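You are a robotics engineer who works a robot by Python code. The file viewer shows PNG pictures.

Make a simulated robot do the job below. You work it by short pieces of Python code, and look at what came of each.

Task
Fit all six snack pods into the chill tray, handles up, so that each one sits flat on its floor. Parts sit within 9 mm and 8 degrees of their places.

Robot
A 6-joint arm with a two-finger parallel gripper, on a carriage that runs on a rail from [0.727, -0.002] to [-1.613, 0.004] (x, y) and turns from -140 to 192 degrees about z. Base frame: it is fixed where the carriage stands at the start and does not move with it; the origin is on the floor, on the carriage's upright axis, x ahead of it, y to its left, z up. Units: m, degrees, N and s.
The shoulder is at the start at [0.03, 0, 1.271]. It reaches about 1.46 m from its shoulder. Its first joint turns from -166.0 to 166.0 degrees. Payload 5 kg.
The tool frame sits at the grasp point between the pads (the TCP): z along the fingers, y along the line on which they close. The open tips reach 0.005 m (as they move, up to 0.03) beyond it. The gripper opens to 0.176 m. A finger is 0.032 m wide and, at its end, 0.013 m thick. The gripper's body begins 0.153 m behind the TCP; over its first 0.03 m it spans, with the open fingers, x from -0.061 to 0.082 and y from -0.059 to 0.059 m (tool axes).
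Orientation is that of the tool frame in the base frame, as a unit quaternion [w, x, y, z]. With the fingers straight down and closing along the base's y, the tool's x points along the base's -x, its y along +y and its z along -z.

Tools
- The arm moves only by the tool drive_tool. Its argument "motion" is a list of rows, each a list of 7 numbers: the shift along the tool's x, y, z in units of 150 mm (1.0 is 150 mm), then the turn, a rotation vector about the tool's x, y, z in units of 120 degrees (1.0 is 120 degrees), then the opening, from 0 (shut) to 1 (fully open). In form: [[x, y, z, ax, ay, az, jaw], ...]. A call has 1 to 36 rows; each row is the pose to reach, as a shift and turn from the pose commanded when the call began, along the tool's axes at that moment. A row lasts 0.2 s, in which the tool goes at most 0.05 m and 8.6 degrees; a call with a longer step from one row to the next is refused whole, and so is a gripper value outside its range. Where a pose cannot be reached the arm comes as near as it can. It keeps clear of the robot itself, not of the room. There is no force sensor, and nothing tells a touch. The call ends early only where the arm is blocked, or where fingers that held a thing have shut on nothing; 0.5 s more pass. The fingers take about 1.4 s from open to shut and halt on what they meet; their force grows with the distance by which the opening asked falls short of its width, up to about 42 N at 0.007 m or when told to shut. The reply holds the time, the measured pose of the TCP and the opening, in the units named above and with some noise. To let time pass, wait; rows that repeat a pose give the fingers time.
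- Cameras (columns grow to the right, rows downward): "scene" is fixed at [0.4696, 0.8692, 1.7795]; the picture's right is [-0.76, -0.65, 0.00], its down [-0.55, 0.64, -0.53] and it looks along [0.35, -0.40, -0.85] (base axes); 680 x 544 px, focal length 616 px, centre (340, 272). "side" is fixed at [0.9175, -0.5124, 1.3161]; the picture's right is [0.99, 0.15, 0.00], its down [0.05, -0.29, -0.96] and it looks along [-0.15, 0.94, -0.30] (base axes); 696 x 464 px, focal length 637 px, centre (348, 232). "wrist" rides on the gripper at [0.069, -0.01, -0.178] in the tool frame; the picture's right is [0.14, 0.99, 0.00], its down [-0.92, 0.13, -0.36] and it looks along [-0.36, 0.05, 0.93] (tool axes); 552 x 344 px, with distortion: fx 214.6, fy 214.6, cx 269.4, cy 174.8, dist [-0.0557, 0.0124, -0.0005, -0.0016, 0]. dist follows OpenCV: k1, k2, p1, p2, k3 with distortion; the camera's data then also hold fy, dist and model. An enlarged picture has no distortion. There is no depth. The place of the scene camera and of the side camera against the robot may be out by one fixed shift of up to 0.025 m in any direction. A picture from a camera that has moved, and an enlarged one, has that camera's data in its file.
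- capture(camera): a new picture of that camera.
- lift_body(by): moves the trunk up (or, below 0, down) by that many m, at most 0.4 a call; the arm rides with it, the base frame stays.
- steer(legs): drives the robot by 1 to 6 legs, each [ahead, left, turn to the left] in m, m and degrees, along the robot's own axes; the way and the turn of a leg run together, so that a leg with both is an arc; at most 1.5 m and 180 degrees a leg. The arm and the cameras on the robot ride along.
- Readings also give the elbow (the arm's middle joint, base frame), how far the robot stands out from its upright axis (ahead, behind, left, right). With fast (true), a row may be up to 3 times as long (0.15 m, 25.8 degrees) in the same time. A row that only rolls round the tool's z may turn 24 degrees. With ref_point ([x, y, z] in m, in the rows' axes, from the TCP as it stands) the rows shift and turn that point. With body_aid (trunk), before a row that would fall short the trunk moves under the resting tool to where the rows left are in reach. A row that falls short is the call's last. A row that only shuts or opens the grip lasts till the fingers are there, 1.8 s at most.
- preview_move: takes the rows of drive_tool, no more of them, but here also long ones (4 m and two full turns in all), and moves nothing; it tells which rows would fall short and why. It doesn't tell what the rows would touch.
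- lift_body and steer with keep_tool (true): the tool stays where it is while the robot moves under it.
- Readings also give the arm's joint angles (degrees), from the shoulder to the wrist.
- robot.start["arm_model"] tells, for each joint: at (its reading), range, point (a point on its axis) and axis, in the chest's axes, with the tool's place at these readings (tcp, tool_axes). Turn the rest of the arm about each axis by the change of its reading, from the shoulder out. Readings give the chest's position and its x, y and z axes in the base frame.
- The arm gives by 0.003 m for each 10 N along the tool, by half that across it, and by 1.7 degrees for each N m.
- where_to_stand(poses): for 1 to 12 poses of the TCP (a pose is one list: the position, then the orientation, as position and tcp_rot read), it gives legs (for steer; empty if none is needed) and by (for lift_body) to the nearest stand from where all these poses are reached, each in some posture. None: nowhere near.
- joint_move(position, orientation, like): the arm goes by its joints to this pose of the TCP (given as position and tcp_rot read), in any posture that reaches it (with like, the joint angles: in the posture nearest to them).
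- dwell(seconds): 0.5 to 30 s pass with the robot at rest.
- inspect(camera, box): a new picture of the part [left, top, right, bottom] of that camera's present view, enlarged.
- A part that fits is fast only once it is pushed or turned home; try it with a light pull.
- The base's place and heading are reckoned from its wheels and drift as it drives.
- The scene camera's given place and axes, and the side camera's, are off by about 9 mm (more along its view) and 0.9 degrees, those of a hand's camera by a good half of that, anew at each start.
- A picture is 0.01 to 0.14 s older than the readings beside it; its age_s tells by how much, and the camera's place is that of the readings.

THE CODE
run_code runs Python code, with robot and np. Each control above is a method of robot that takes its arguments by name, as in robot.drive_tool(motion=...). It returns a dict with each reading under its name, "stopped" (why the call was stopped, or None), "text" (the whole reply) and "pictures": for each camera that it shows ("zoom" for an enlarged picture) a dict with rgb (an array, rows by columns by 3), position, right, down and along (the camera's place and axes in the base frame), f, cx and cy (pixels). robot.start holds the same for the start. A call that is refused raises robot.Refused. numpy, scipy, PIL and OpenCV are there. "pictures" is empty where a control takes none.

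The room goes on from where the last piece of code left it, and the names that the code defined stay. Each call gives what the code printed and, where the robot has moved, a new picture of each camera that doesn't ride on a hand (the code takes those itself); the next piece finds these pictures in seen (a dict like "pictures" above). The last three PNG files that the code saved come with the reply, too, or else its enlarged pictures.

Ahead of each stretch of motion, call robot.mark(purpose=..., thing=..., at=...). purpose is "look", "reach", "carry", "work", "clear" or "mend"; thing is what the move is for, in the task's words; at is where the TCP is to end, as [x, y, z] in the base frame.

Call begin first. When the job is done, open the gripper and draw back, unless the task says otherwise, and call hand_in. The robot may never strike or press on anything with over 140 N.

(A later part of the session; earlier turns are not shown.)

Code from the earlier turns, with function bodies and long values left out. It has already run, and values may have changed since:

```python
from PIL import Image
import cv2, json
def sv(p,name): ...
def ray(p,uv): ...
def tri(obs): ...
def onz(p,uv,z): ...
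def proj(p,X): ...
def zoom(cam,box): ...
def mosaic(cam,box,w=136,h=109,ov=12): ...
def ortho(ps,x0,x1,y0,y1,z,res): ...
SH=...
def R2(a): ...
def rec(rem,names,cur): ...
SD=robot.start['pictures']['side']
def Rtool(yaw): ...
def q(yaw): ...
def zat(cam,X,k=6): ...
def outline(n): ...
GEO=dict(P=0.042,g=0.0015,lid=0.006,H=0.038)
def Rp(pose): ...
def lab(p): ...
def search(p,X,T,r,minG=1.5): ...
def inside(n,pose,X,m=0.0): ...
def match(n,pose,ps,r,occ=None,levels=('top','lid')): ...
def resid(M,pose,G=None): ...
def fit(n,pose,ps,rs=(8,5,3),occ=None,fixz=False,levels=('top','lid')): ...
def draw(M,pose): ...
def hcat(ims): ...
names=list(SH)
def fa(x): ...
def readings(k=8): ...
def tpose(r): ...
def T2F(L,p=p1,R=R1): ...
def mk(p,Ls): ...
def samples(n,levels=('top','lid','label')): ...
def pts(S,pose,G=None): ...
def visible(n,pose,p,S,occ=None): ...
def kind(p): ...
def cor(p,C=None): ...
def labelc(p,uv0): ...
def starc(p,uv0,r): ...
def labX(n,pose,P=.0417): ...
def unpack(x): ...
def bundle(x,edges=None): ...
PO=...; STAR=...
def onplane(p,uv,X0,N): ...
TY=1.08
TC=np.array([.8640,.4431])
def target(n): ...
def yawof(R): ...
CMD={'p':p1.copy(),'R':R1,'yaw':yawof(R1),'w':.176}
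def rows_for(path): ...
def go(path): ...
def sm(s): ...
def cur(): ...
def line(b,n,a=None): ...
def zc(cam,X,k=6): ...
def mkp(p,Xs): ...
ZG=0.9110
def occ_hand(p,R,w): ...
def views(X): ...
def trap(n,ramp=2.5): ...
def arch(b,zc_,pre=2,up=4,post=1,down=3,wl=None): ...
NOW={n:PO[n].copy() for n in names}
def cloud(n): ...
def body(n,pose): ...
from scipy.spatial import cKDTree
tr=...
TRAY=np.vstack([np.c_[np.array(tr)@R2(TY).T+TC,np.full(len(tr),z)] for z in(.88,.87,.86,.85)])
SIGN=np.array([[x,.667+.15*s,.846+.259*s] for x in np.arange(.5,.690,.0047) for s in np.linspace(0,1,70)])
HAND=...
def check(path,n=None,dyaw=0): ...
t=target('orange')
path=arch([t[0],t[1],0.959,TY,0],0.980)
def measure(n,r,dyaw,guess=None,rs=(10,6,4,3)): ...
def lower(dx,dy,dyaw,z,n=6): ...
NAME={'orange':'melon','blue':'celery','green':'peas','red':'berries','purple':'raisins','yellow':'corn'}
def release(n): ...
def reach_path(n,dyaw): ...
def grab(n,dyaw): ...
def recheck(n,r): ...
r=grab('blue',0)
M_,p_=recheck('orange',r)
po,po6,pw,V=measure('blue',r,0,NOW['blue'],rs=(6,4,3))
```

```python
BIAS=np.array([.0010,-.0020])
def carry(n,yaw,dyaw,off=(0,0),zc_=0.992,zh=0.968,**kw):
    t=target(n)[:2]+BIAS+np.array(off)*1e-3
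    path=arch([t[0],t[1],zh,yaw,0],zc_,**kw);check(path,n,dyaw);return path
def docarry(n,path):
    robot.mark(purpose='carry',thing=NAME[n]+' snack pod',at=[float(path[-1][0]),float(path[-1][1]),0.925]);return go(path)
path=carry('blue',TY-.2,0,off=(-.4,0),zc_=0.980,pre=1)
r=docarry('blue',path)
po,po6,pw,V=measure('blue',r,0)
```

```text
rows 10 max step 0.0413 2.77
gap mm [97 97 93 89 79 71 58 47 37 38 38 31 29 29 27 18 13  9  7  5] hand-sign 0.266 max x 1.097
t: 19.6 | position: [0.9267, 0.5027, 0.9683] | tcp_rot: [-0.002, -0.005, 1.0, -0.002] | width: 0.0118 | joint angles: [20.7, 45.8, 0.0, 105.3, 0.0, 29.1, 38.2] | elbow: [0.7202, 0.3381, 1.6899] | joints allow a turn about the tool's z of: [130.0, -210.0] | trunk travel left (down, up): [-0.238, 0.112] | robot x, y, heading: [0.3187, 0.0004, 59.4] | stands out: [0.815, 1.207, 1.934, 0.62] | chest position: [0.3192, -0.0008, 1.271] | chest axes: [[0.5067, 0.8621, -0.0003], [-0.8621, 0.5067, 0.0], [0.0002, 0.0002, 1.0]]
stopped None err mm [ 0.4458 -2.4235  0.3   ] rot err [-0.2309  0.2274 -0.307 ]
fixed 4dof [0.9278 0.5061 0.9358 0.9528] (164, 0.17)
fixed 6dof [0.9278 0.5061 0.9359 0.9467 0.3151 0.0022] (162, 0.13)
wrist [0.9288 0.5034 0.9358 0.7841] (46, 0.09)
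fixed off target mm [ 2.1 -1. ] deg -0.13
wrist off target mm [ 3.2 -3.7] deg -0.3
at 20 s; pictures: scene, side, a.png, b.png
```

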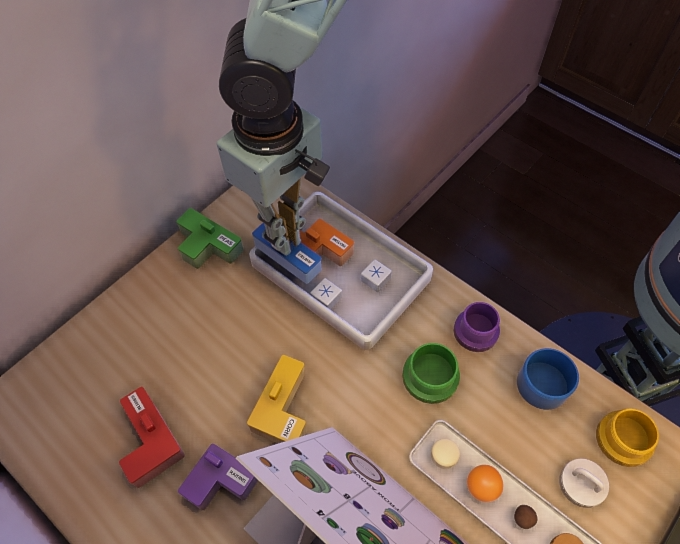

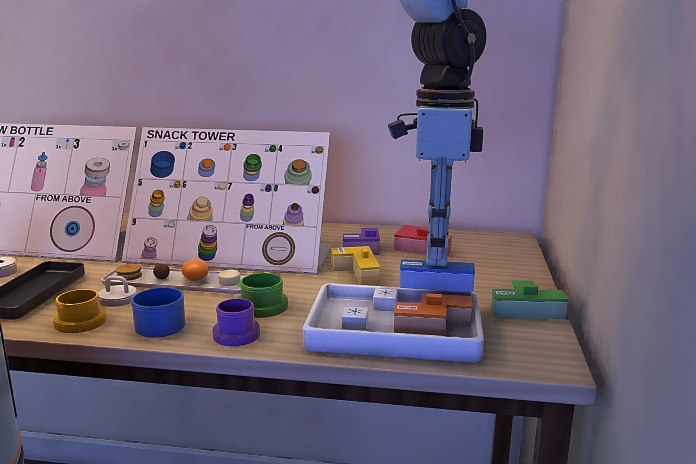

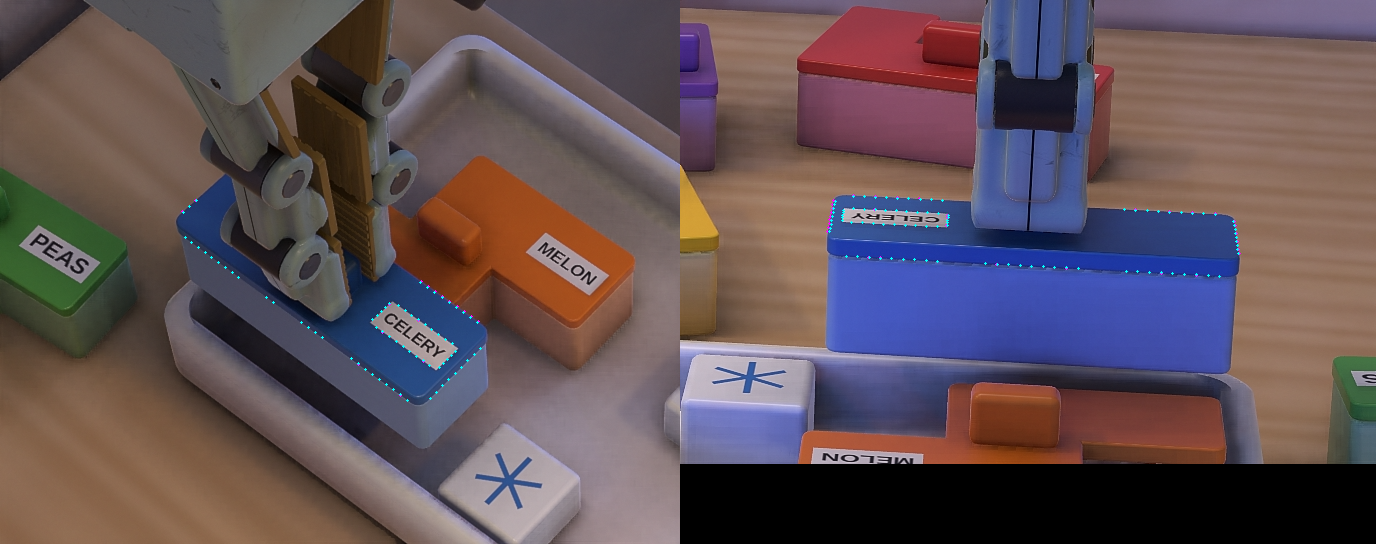

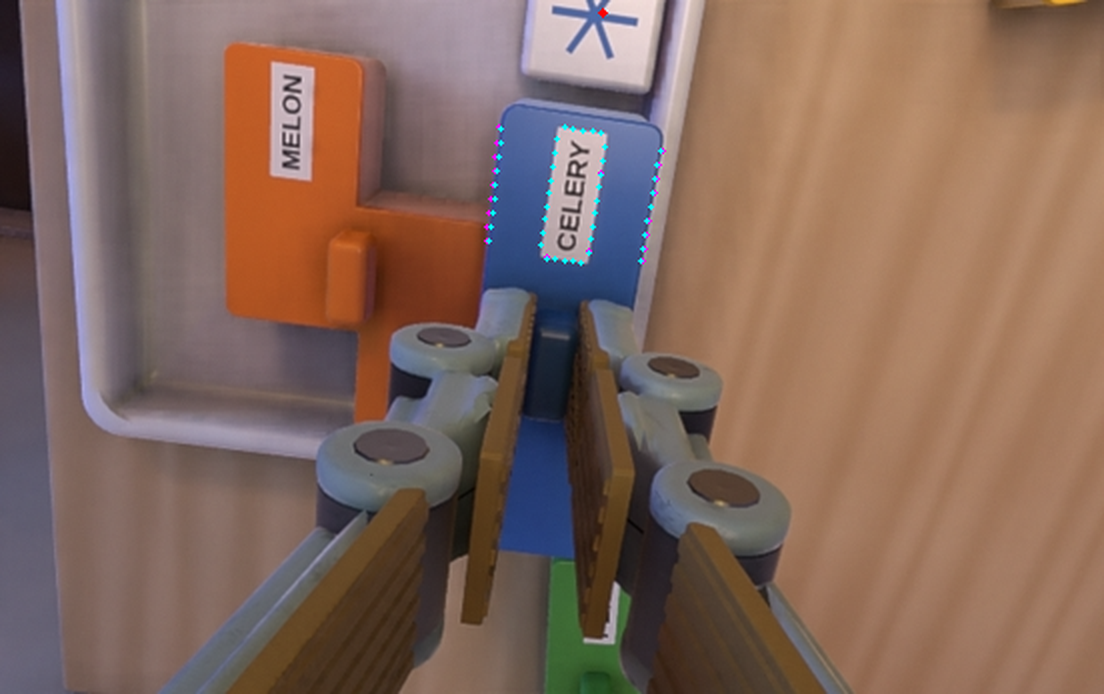

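```python
r=lower(-2.3,1.1,.15,0.9240,n=7)
po,po6,pw,V=measure('blue',r,0);NOW['blue']=po.copy();_=recheck('orange',r)
```

```text
t: 21.3 | position: [0.9247, 0.5063, 0.9247] | tcp_rot: [-0.001, -0.006, 1.0, -0.001] | width: 0.0118 | joint angles: [20.5, 49.1, 0.0, 105.6, 0.0, 25.5, 38.4] | elbow: [0.7347, 0.3529, 1.6616] | joints allow a turn about the tool's z of: [130.0, -210.0] | trunk travel left (down, up): [-0.238, 0.112] | robot x, y, heading: [0.3187, 0.0004, 59.4] | stands out: [0.815, 1.207, 1.934, 0.62] | chest position: [0.3191, -0.0008, 1.2711] | chest axes: [[0.5067, 0.8621, -0.0002], [-0.8621, 0.5067, 0.0001], [0.0001, 0.0001, 1.0]]
stopped None err mm [0.7458 0.0765 0.7   ] rot err [-0.1156  0.1136 -0.3425]
fixed 4dof [0.9252 0.5082 0.892  1.1547] (135, 0.25)
fixed 6dof [ 0.9252  0.508   0.8921  0.8467  0.2143 -0.1417] (132, 0.16)
wrist [0.9271 0.5063 0.892  0.8089] (47, 0.09)
fixed off target mm [-0.4  1. ] deg 0.07
wrist off target mm [ 1.5 -0.8] deg -0.27
orange [  0.9256   0.4448   0.8916 181.2138] (183, 0.31) off mm [-1.2  0.5] deg 0.13
at 21 s; pictures: scene, side, a.png, b.png
```

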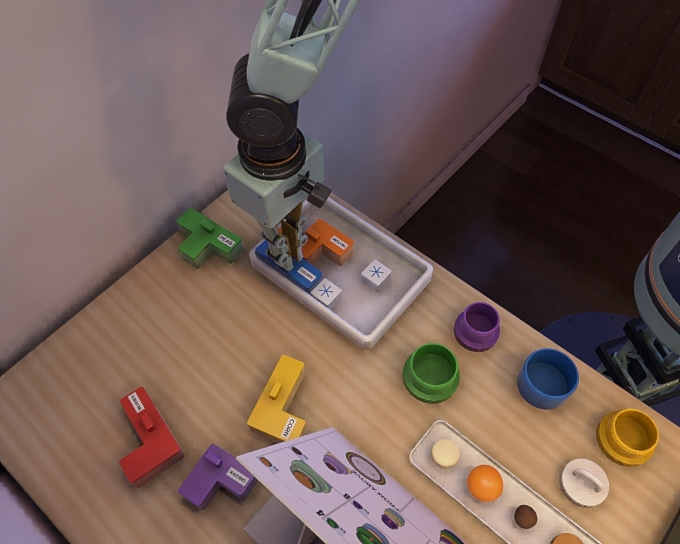

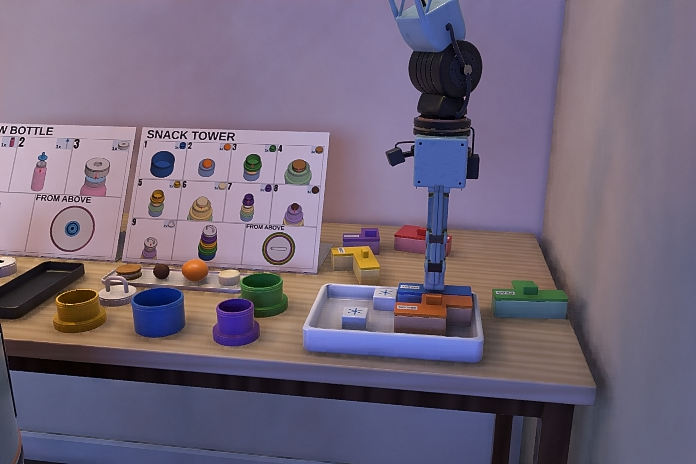

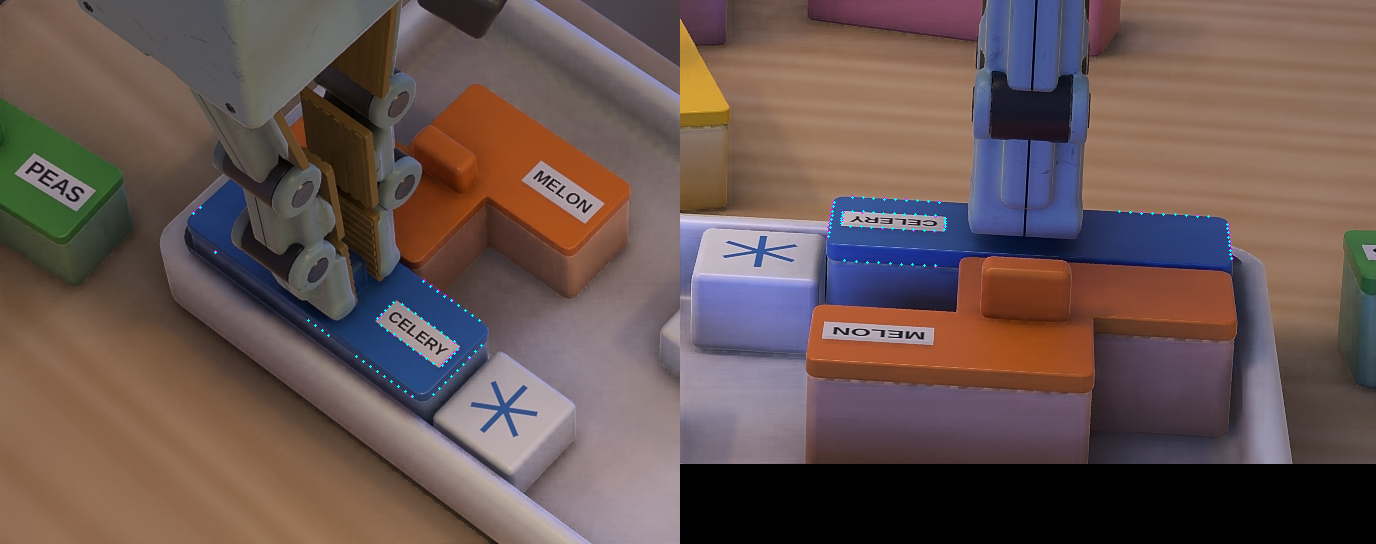

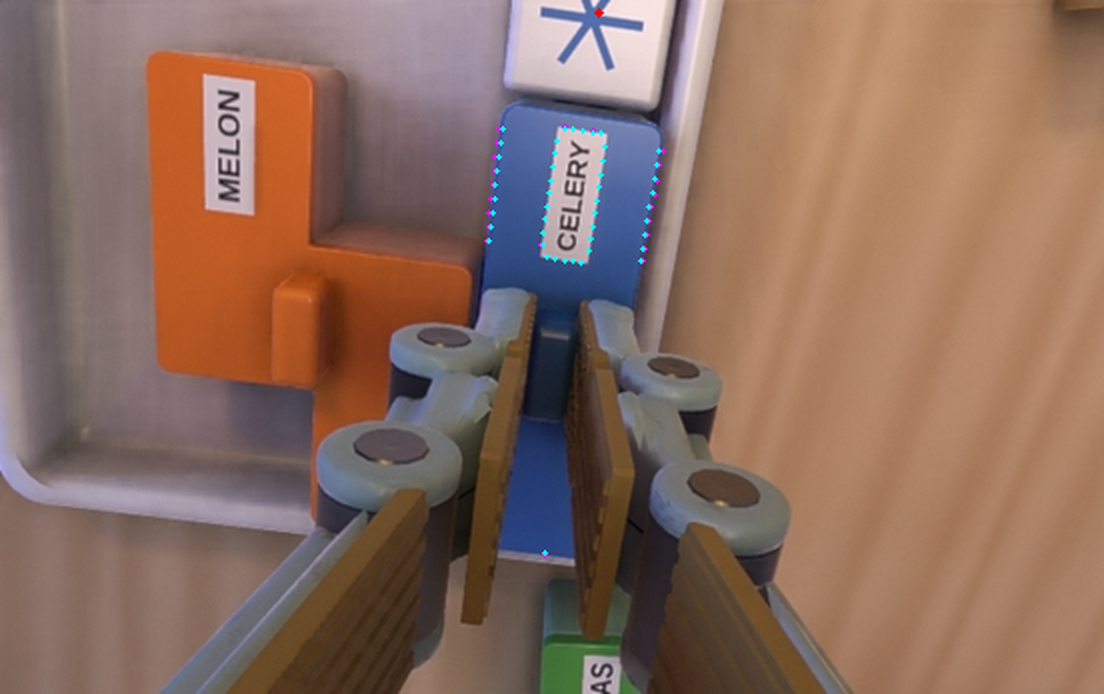

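```python
ww=cor(robot.capture(camera='wrist')['pictures']['wrist'])
im=cv2.resize(ww['rgb'],None,fx=2,fy=2,interpolation=cv2.INTER_CUBIC)
for x,c in((1.16,(255,0,0)),(1.18,(0,255,0))):
    for y in np.arange(-1,.3,.1):
        u=proj(ww,[x,y,0])*2;cv2.circle(im,tuple(np.round(u).astype(int)),1,c,-1)
Image.fromarray(im).save('a.png')
wz=cor(zoom('wrist',[20,130,180,230]));im=wz['rgb'].copy()
for x,c in((1.16,(255,0,0)),(1.18,(0,255,0))):
    for y in np.arange(-1,.3,.1):
        u=proj(wz,[x,y,0]);cv2.circle(im,tuple(np.round(u).astype(int)),1,c,-1)
Image.fromarray(im).resize((1104,694),Image.LANCZOS).save('b.png')
print('room corner',[onplane(cor(SD),(543,220),[0,y,0],np.array([0,1.,0])) for y in(1.03,1.06,1.1)],[onplane(cor(SD),(563,20),[0,y,0],np.array([0,1.,0])) for y in(1.03,1.06,1.1)])
print('table back corner',onz(cor(SD),(533,233),.8397))
print('wrist edge',onplane(cor(SD),(482,65),[0,.49,0],np.array([0,1.,0])),'box',onplane(cor(SD),(480,165),[0,.5,0],np.array([0,1.,0])))
g=NOW['green'];print(robot.preview_move(motion=rows_for([np.r_[g[:2],ZG,g[3],0]]))['text'])
```

```text
room corner [array([1.1736, 1.03  , 0.8736]), array([1.1783, 1.06  , 0.8651]), array([1.1846, 1.1   , 0.8538])] [array([1.1732, 1.03  , 1.3335]), array([1.1779, 1.06  , 1.334 ]), array([1.1842, 1.1   , 1.3346])]
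table back corner [1.153  1.0293 0.8397]
wrist edge [0.9787 0.49   1.2613] box [0.9863 0.5    1.1088]
every row is in reach
at 21 s; pictures: scene, side, a.png, b.png
```

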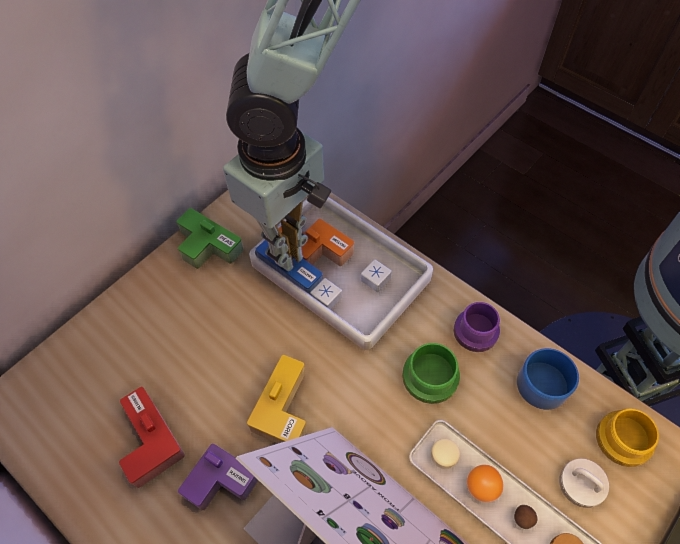

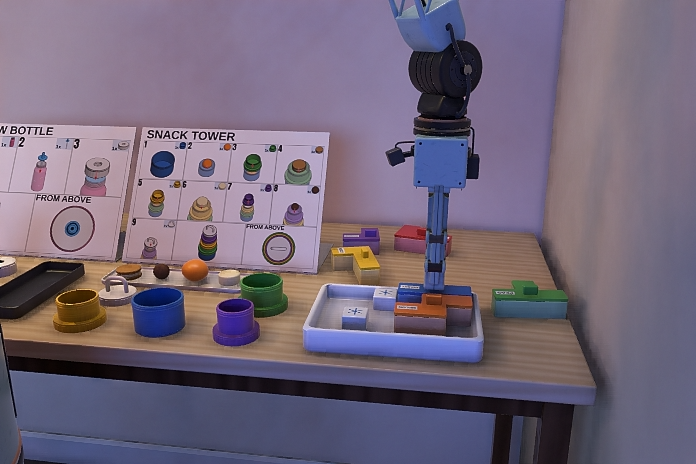

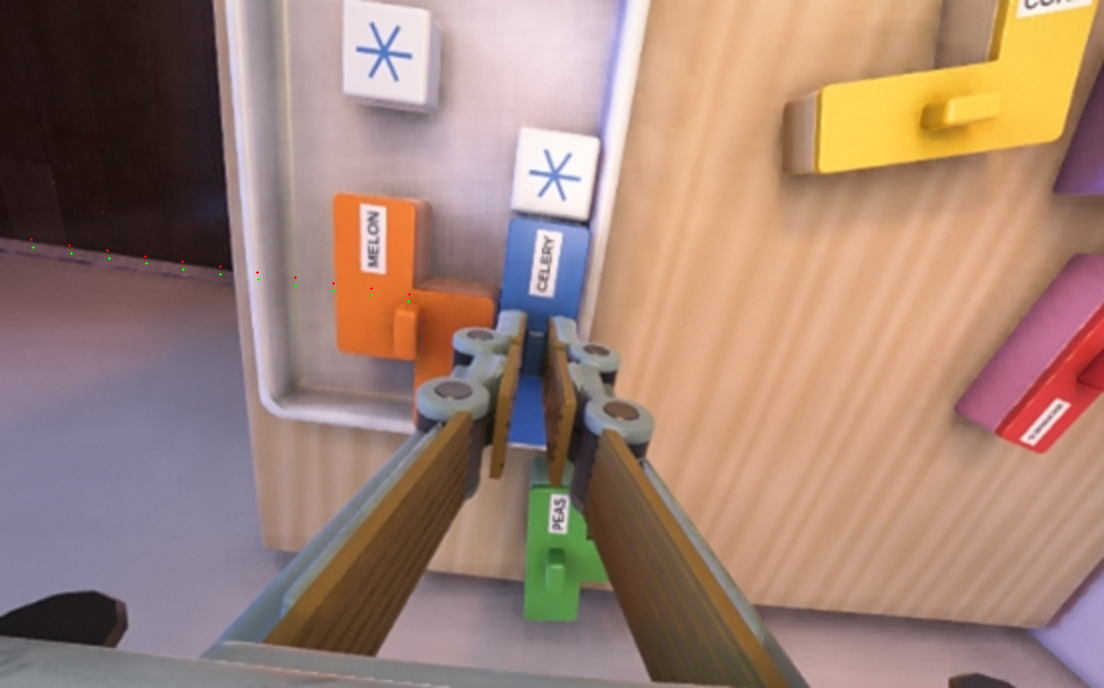

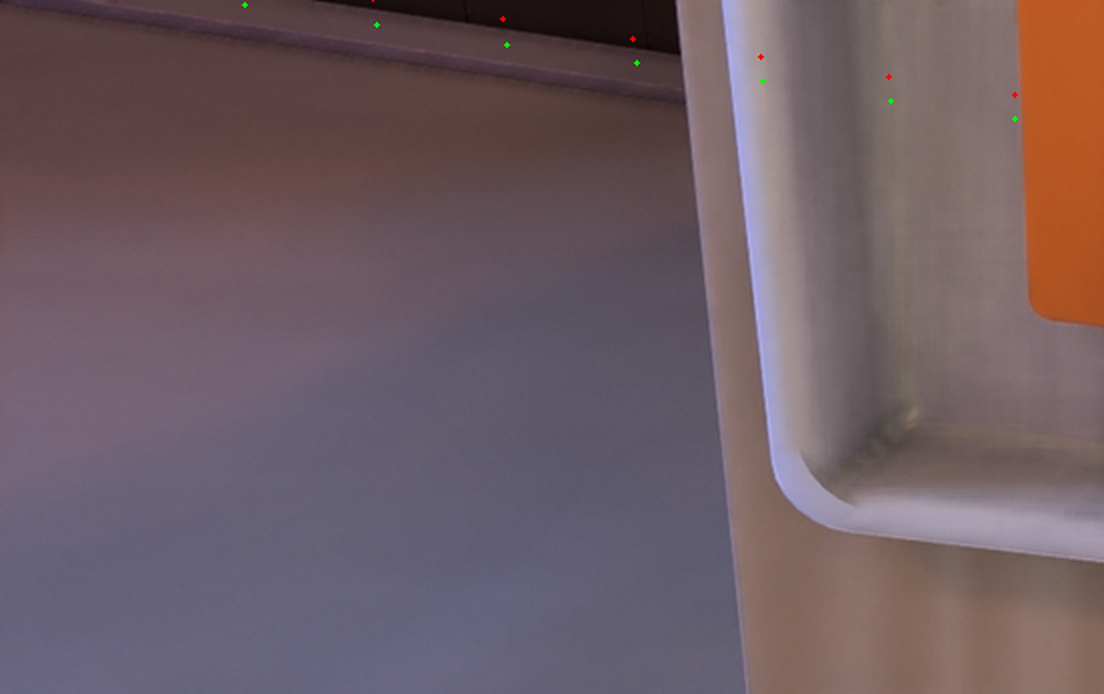

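```python
ZG=0.9115
def reach_path(n,dyaw):
    o=NOW[n];b=np.array([o[0]+.0005,o[1]-.0017,ZG,o[3]+dyaw,.036])
    return arch(b,0.970,pre=1,up=3,post=2,down=5)+[np.r_[b[:4],0]]
release('blue')
r=grab('green',0)
M_,p_=recheck('blue',r);_=recheck('orange',r)
po,po6,pw,V=measure('green',r,0,NOW['green'],rs=(6,4,3));print(NOW['green'])
```

```text
t: 21.8 | position: [0.9246, 0.5063, 0.9249] | tcp_rot: [-0.001, -0.009, 1.0, 0.0] | width: 0.036 | joint angles: [20.5, 49.1, 0.0, 105.6, 0.0, 25.5, 38.2] | elbow: [0.7347, 0.3529, 1.6616] | joints allow a turn about the tool's z of: [130.0, -210.0] | trunk travel left (down, up): [-0.238, 0.112] | robot x, y, heading: [0.3187, 0.0004, 59.4] | stands out: [0.815, 1.207, 1.934, 0.62] | chest position: [0.319, -0.001, 1.2711] | chest axes: [[0.5067, 0.8621, 0.0], [-0.8621, 0.5067, 0.0], [0.0, 0.0, 1.0]]
stopped None err mm [0.6458 0.0765 0.9   ] rot err [-0.001   0.1146  0.0013]
rows 11 max step 0.0349 1.0
gap mm [ 8 10 14 23 28 33 37 48 48 53 48 41 34 27 20 13 11 10  7  4  4  4] hand-sign 0.257 max x 1.154
t: 24.9 | position: [1.0886, 0.5443, 0.9121] | tcp_rot: [0.0, -0.051, 0.999, -0.002] | width: 0.012 | joint angles: [25.0, 58.4, 0.0, 81.0, -0.2, 40.7, 29.0] | elbow: [0.8088, 0.3503, 1.5701] | joints allow a turn about the tool's z of: [140.0, -200.0] | trunk travel left (down, up): [-0.238, 0.112] | robot x, y, heading: [0.3187, 0.0004, 59.4] | stands out: [0.932, 1.207, 1.934, 0.62] | chest position: [0.319, -0.001, 1.2711] | chest axes: [[0.5067, 0.8621, 0.0], [-0.8621, 0.5067, 0.0], [0.0, 0.0, 1.0]]
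stopped None err mm [ 0.3377 -1.0354  0.6   ] rot err [-0.2288 -0.0119 -0.0964]
blue [0.9252 0.5077 0.8918 0.8191] (159, 0.38) off mm [-0.5  0.6] deg -0.26
orange [  0.9256   0.4448   0.8916 181.1927] (201, 0.29) off mm [-1.2  0.5] deg 0.11
fixed 4dof [1.0878 0.5469 0.8776 5.8999] (174, 0.32)
fixed 6dof [1.0878 0.547  0.8776 6.1078 0.4321 0.0351] (173, 0.31)
wrist [1.0894 0.5445 0.8776 5.5261] (61, 0.36)
fixed off target mm [245.1  83.3] deg 4.82
wrist off target mm [246.7  80.9] deg 4.45
[1.0878 0.547  0.8777 5.9413]
at 25 s; pictures: scene, side, a.png, b.png
```

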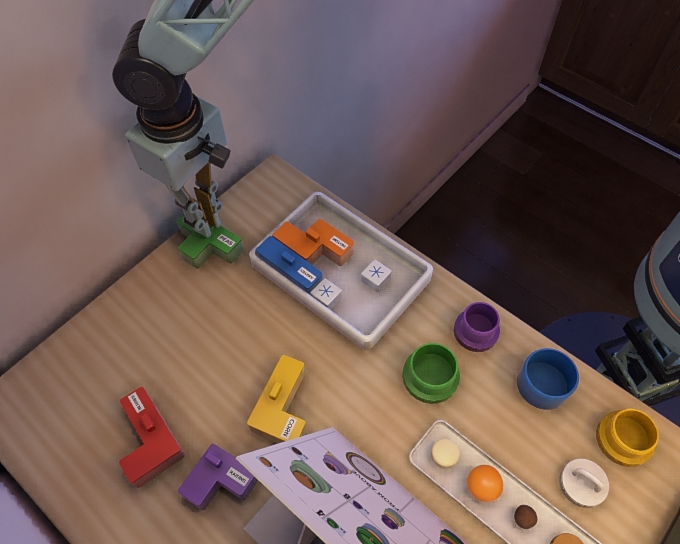

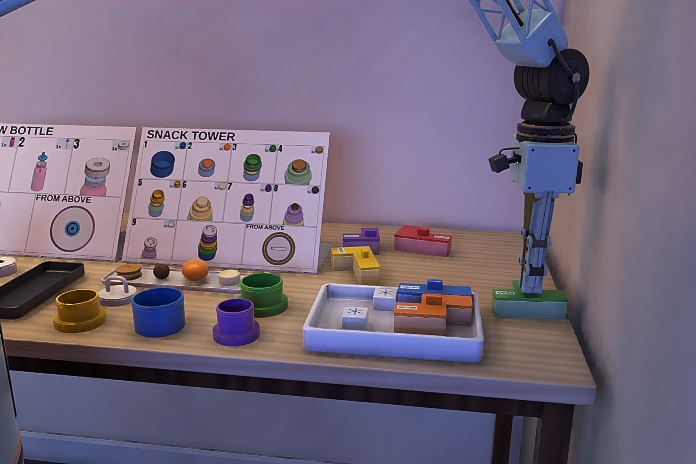

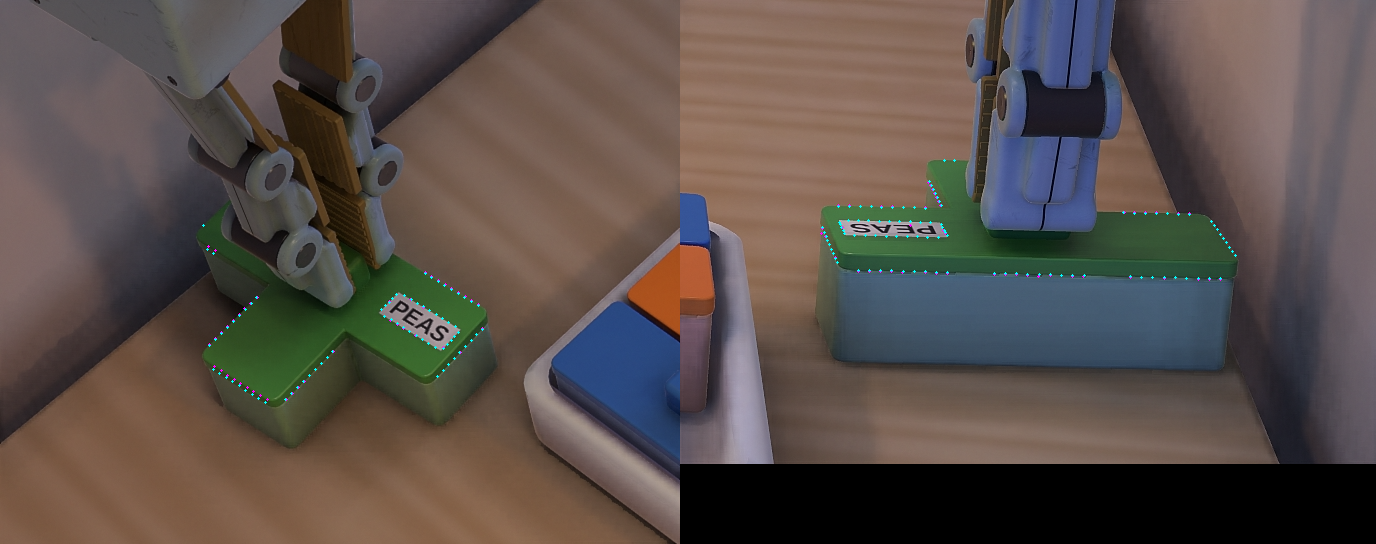

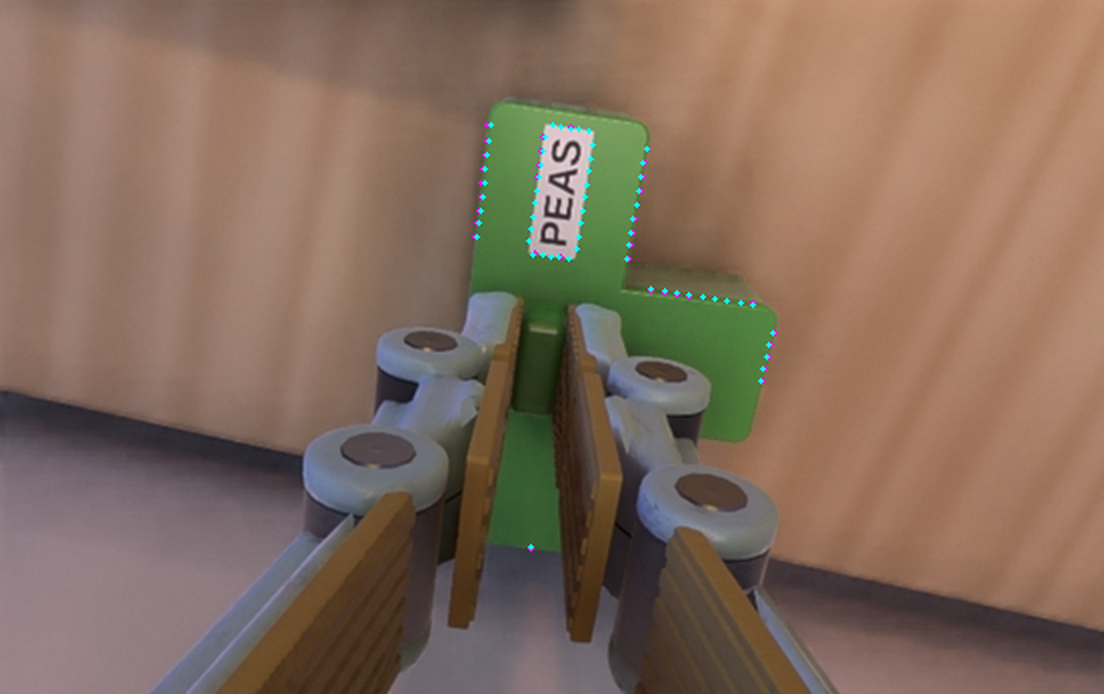

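```python
path=carry('green',180+TY,0,off=(-.6,.4),zc_=0.992,zh=0.970,pre=1,up=5,down=4)
pv=robot.preview_move(motion=rows_for(path))['text'];print(pv)
if pv.startswith('every row'):
    r=docarry('green',path)
    po,po6,pw,V=measure('green',r,0)
```

```text
rows 26 max step 0.0251 7.99
gap mm [31 31 29 28 23 23 25 27 27 30 29 29 29 29 29 29 29 23 17 14 13 13 13 13 13 13 13 13 13 13 13 13 13 13 13 13 13 13 13 13 13 13 13 13 12 10  6  6  7
  8  8  8] hand-sign 0.239 max x 1.154
every row is in reach
t: 30.6 | position: [0.8432, 0.4613, 0.9709] | tcp_rot: [0.004, 1.0, 0.007, -0.002] | width: 0.012 | joint angles: [18.9, 41.6, 0.0, 117.8, -0.6, 21.0, -139.6] | elbow: [0.6839, 0.3259, 1.7253] | joints allow a turn about the tool's z of: [310.0, -30.0] | trunk travel left (down, up): [-0.238, 0.112] | robot x, y, heading: [0.3187, 0.0004, 59.4] | stands out: [0.737, 1.207, 1.934, 0.62] | chest position: [0.319, -0.001, 1.2711] | chest axes: [[0.5067, 0.8621, 0.0], [-0.8621, 0.5067, 0.0], [0.0, 0.0, 1.0]]
stopped None err mm [ 0.1412 -0.7514  0.9   ] rot err [-0.4605  0.2248 -0.2779]
fixed 4dof [   0.8429    0.4632    0.9352 -179.0517] (154, 0.48)
fixed 6dof [   0.8429    0.4632    0.9352 -178.9505   -0.2596    0.2153] (155, 0.29)
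wrist [   0.8412    0.4616    0.9352 -180.2483] (60, 0.44)
fixed off target mm [ 0.3 -0.5] deg -0.13
wrist off target mm [-1.4 -2.1] deg -1.33
at 31 s; pictures: scene, side, a.png, b.png
```

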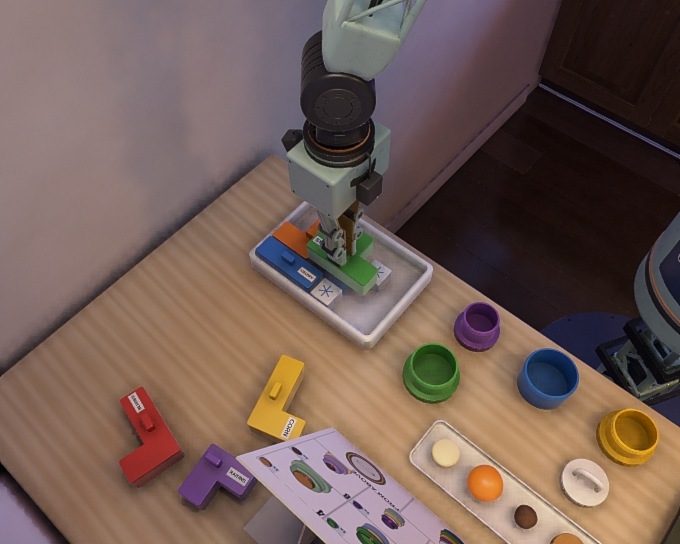

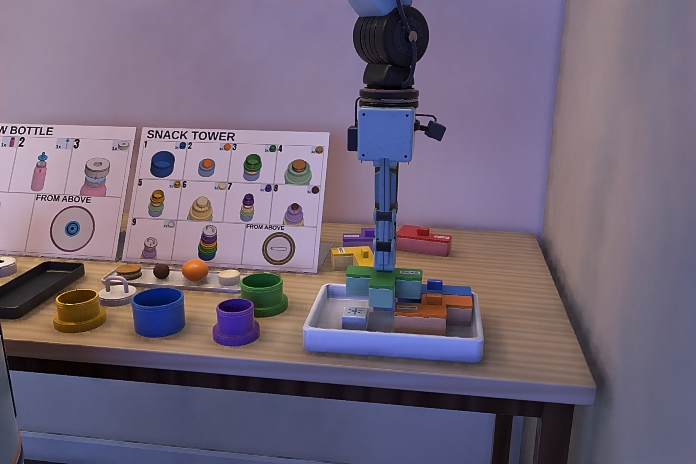

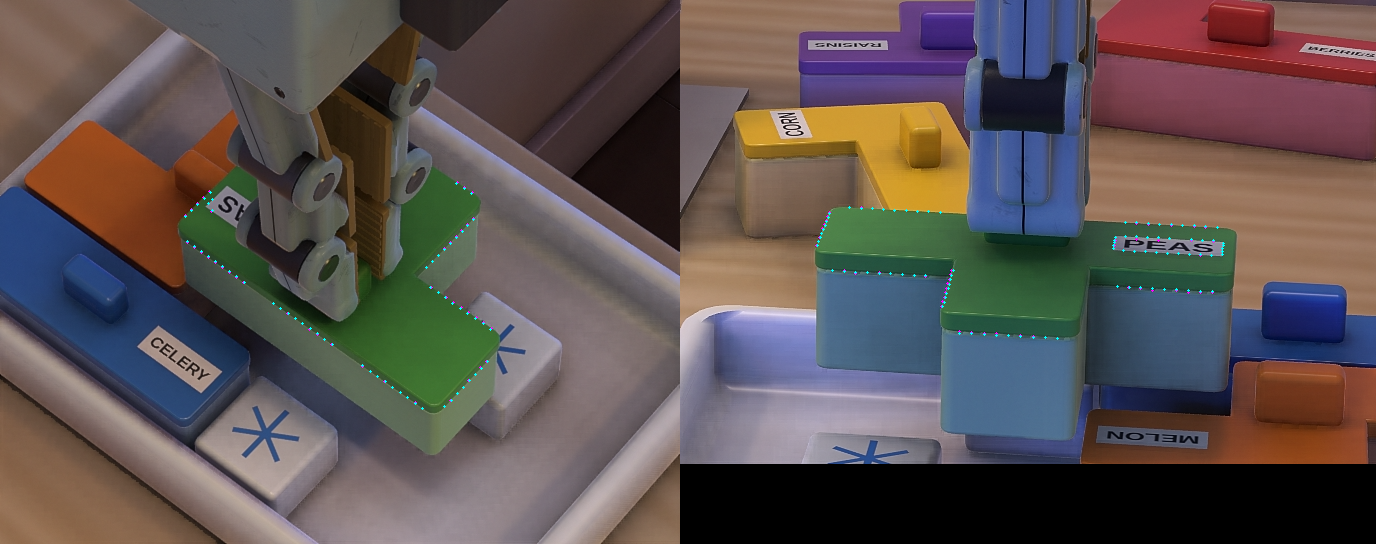

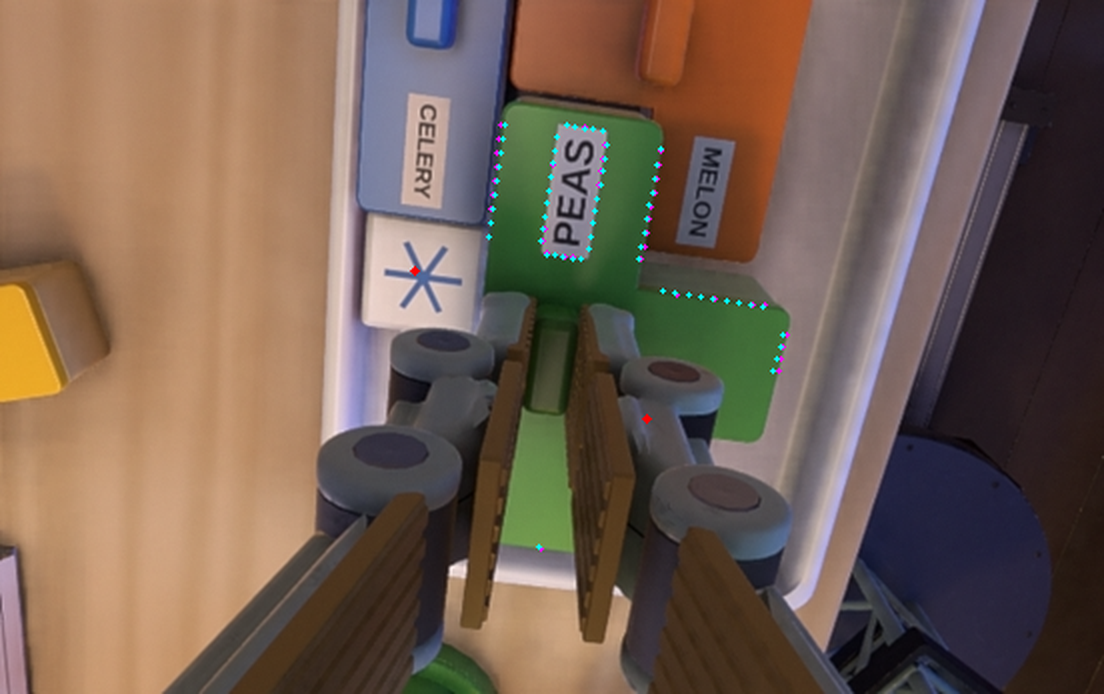

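```python
r=lower(-1.0,.6,.3,0.9258,n=7)
po,po6,pw,V=measure('green',r,0);NOW['green']=po.copy();_=recheck('orange',r);_=recheck('blue',r)
path=reach_path('purple',180);check(path);print(robot.preview_move(motion=rows_for(path))['text'])
```

```text
t: 32.2 | position: [0.8417, 0.4619, 0.9266] | tcp_rot: [0.001, 1.0, 0.011, 0.001] | width: 0.012 | joint angles: [18.8, 45.1, 0.0, 118.3, -0.3, 16.5, -140.3] | elbow: [0.7057, 0.3452, 1.6973] | joints allow a turn about the tool's z of: [310.0, -30.0] | trunk travel left (down, up): [-0.238, 0.112] | robot x, y, heading: [0.3187, 0.0004, 59.4] | stands out: [0.734, 1.207, 1.934, 0.62] | chest position: [0.3188, -0.0011, 1.2711] | chest axes: [[0.5067, 0.8621, 0.0002], [-0.8621, 0.5067, -0.0001], [-0.0002, -0.0001, 1.0]]
stopped None err mm [-0.3588 -0.7514  0.8   ] rot err [-0.1132 -0.116  -0.1195]
fixed 4dof [   0.8408    0.462     0.8925 -178.4865] (120, 0.31)
fixed 6dof [   0.8408    0.462     0.8925 -178.5718   -0.016    -0.1311] (119, 0.26)
wrist [   0.8387    0.4606    0.8925 -176.8046] (61, 0.58)
fixed off target mm [-1.8 -1.6] deg 0.43
wrist off target mm [-3.9 -3.1] deg 2.12
orange [  0.9255   0.4432   0.8924 181.386 ] (142, 0.37) off mm [-1.4 -1.1] deg 0.31
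blue [ 0.9252  0.5068  0.8918 -0.2826] (145, 0.56) off mm [-0.5 -0.3] deg -1.36
rows 16 max step 0.0371 0.75
gap mm [ 3 12 11 20 26 32 36 47 52 55 63 62 53 47 46 46 46 46 46 49 47 40 33 26 18 13 11 10  7  4  4  4] hand-sign 0.027 max x 0.934
every row is in reach
at 32 s; pictures: scene, side, a.png, b.png
```

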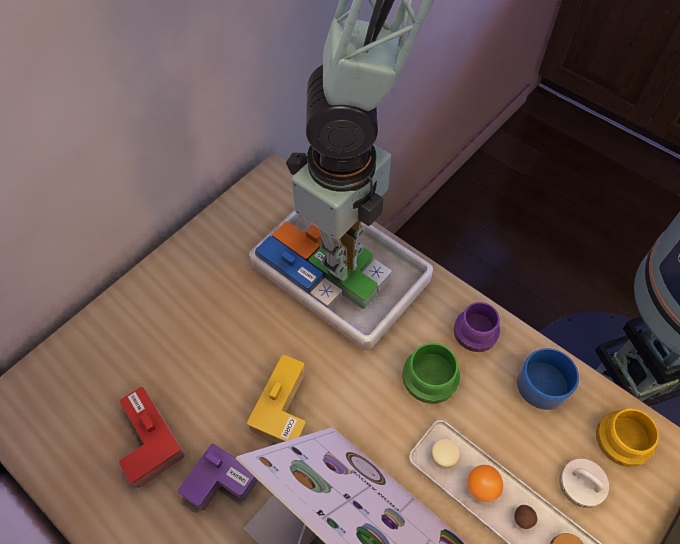

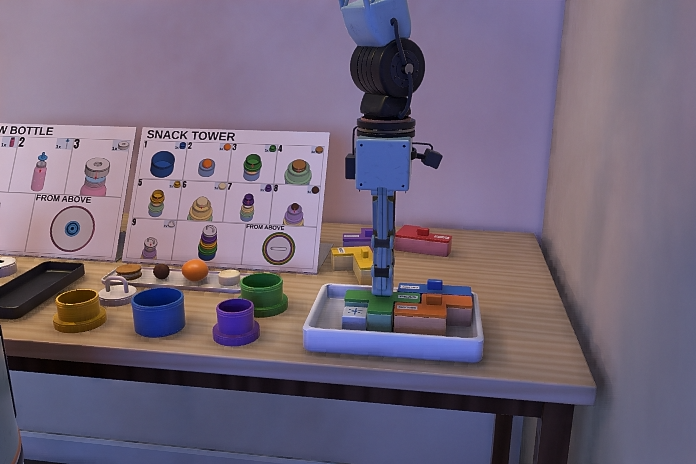

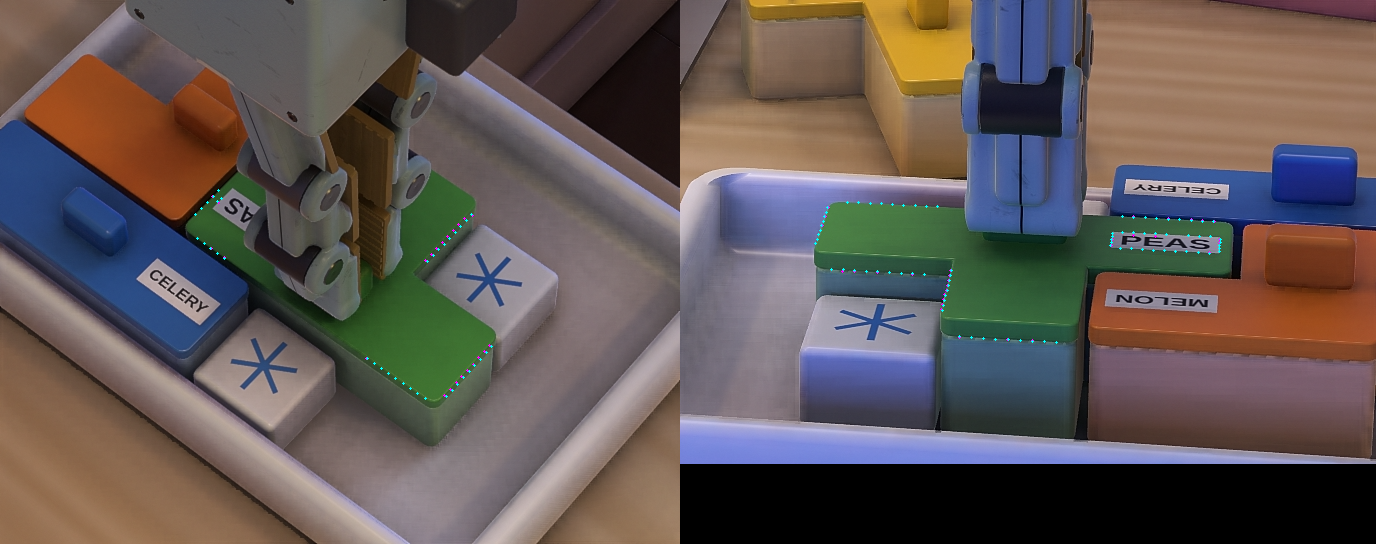

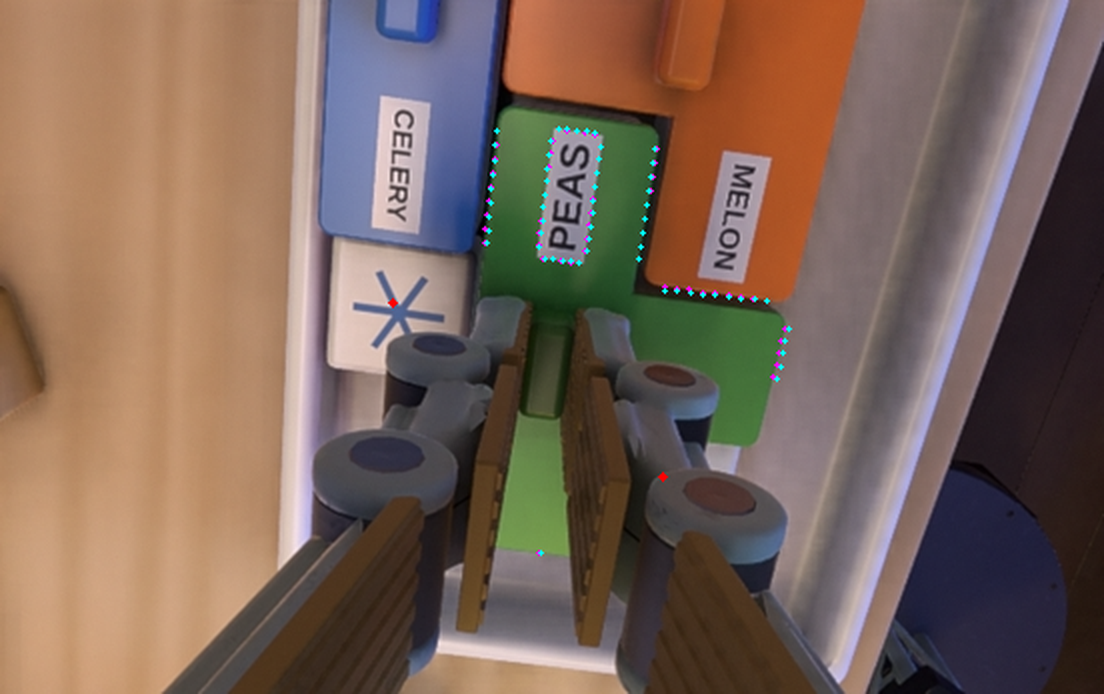

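```python
VV=[zc('scene',[.86,.45,.89],4.5),zc('side',[.86,.45,.89],5.)]
for p in VV+V[:2]:
    for i in(0,1):
        u=proj(p,STAR[i])
        if kind(p['raw'])=='scene': print('star',i,starc(p,u,42)-u)
for n in('green','orange','blue'):
    g=np.r_[target(n)[:2],.8917,NOW[n][3]]
    ob=[(p,labelc(p,proj(p,labX(n,g,.0419)))) for p in VV]
    print(n,[o_[1] for o_ in ob])
    print('  tri',(tri([(p,o_[1]) for p,o_ in ob])[0]-labX(n,g,.0419))*1e3,'side on z',(onz(VV[1],ob[1][1][1],.8919)-labX(n,g,.0419))*1e3)
O=ortho(VV[:1],0.71,1.02,0.33,0.56,.8917,0.00025)
for n in('green','orange','blue'):
    for X in pts(samples(n,('top',)),np.r_[target(n)[:2],.8917,target(n)[3]])[0]: cv2.circle(O,(int(round((X[0]-.71)/.00025)),int(round((.56-X[1])/.00025))),1,(0,255,255),-1)
Image.fromarray(O).save('a.png')
```

```text
star 0 [0.2622 0.399 ]
star 1 [0.2884 0.4685]
star 0 [0.1165 0.4599]
star 1 [-0.2032  0.7887]
green [(np.float64(16.42687494035542), array([251.8901, 251.3327]), 904.5), (np.float64(2.6045541588581576), array([423.3254, 213.8413]), 1231.5)]
  tri [2.375  0.9822 1.2633] side on z [-0.84    0.5467  0.    ]
orange [(np.float64(105.35244551377666), array([251.8901, 251.3327]), 904.5), (np.float64(3.663863875510256), array([416.6562, 266.956 ]), 1495.0)]
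  tri [  3.892   36.5532 -13.1979] side on z [-1.1571  0.2408  0.    ]
blue [(np.float64(1.2127568061647318), array([192.9909, 334.4106]), 2267.5), (np.float64(1.031579814431119), array([430.2698, 165.8643]), 1233.0)]
  tri [-0.3742  0.0149 -0.1541] side on z [-0.321  -0.3189 -0.    ]
at 32 s; pictures: a.png
```

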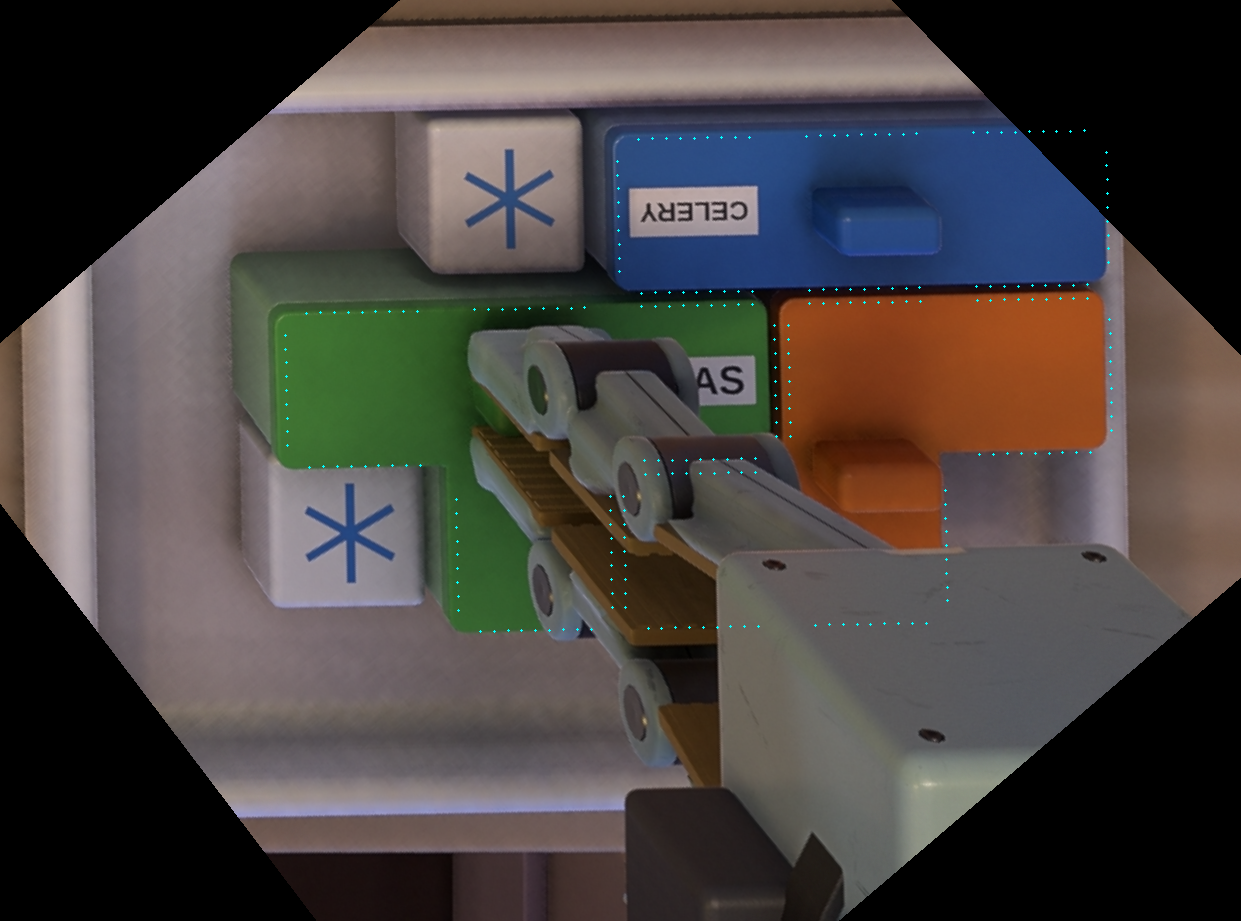

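```python
NOW['orange']=np.array([.9256,.4448,.8916,181.2]);NOW['blue']=np.array([.9252,.5077,.8917,1.1]);NOW['green']=np.array([.8415,.4633,.8917,181.4])
release('green')
r=grab('purple',180)
po,po6,pw,V=measure('purple',r,180,NOW['purple'],rs=(6,4,3));print(NOW['purple'])
def topview(done,name='c.png'):
    ms=[cor(p) for p in mosaic('scene',[240,180,440,360])]
    O=ortho(ms,0.71,1.02,0.33,0.56,.8917,0.00025)
    for n in names:
        for X in pts(samples(n,('top',)),np.r_[target(n)[:2],.8917,target(n)[3]])[0]: cv2.circle(O,(int(round((X[0]-.71)/.00025)),int(round((.56-X[1])/.00025))),1,(0,255,255),-1)
    Image.fromarray(O).save(name)
    for n in done:
        g=np.r_[target(n)[:2],.8917,TY+180*round((NOW[n][3]-TY)/180)];L=labX(n,g,.0419)
        VV=[zc('scene',L,5),zc('side',L,6)]
        ob=[(p,labelc(p,proj(p,L))) for p in VV]
        if all(o_ is not None for p,o_ in ob): print(n,'label off mm',((tri([(p,o_[1]) for p,o_ in ob])[0]-L)*1e3).round(1),[o_[2] for p,o_ in ob])
topview(['orange','blue','green'])
```

```text
t: 33.0 | position: [0.8416, 0.4621, 0.9244] | tcp_rot: [0.0, 1.0, 0.011, 0.0] | width: 0.0359 | joint angles: [18.9, 45.2, 0.0, 118.3, 0.3, 16.4, -141.0] | elbow: [0.7085, 0.3474, 1.6968] | joints allow a turn about the tool's z of: [310.0, -30.0] | trunk travel left (down, up): [-0.238, 0.112] | robot x, y, heading: [0.3187, 0.0004, 59.4] | stands out: [0.735, 1.207, 1.934, 0.62] | chest position: [0.319, -0.0009, 1.2711] | chest axes: [[0.5067, 0.8621, -0.0001], [-0.8621, 0.5067, 0.0], [0.0, 0.0001, 1.0]]
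stopped None err mm [-0.4588 -0.5514 -1.4   ] rot err [ 0.     -0.     -0.1195]
rows 16 max step 0.0371 0.75
gap mm [10 11 13 21 27 32 36 46 52 55 63 62 53 47 46 46 46 46 46 49 47 40 33 26 18 13 11 10  7  4  4  4] hand-sign 0.027 max x 0.934
t: 37.5 | position: [0.78, 0.8201, 0.9108] | tcp_rot: [0.001, 0.997, 0.077, 0.002] | width: 0.0119 | joint angles: [-1.2, 58.1, 0.0, 82.2, -0.3, 39.7, -127.9] | elbow: [0.6154, 0.5258, 1.5765] | joints allow a turn about the tool's z of: [300.0, -40.0] | trunk travel left (down, up): [-0.238, 0.112] | robot x, y, heading: [0.3187, 0.0004, 59.4] | stands out: [1.013, 1.207, 1.934, 0.62] | chest position: [0.319, -0.001, 1.2711] | chest axes: [[0.5067, 0.8621, 0.0], [-0.8621, 0.5067, 0.0], [0.0, 0.0, 1.0]]
stopped None err mm [ 1.4128 -0.4218 -0.7   ] rot err [-0.0966 -0.2373 -0.0126]
fixed 4dof [0.7784 0.8204 0.8777 8.1579] (114, 0.34)
fixed 6dof [ 0.7783  0.8203  0.8779  8.0604  0.1441 -0.2192] (114, 0.33)
wrist [0.7774 0.8202 0.8777 8.907 ] (25, 0.06)
fixed off target mm [ 20.4 316.4] deg 7.08
wrist off target mm [ 19.4 316.2] deg 7.83
[0.7781 0.8222 0.8777 8.8451]
orange label off mm [-1.2  0.5 -0.2] [2414.5, 2131.5]
blue label off mm [ -2.7 -35.3  13.1] [2639.5, 1824.0]
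green label off mm [-1.8  0.4 -0.2] [2639.5, 1983.5]
at 38 s; pictures: scene, side, a.png, b.png, c.png
```

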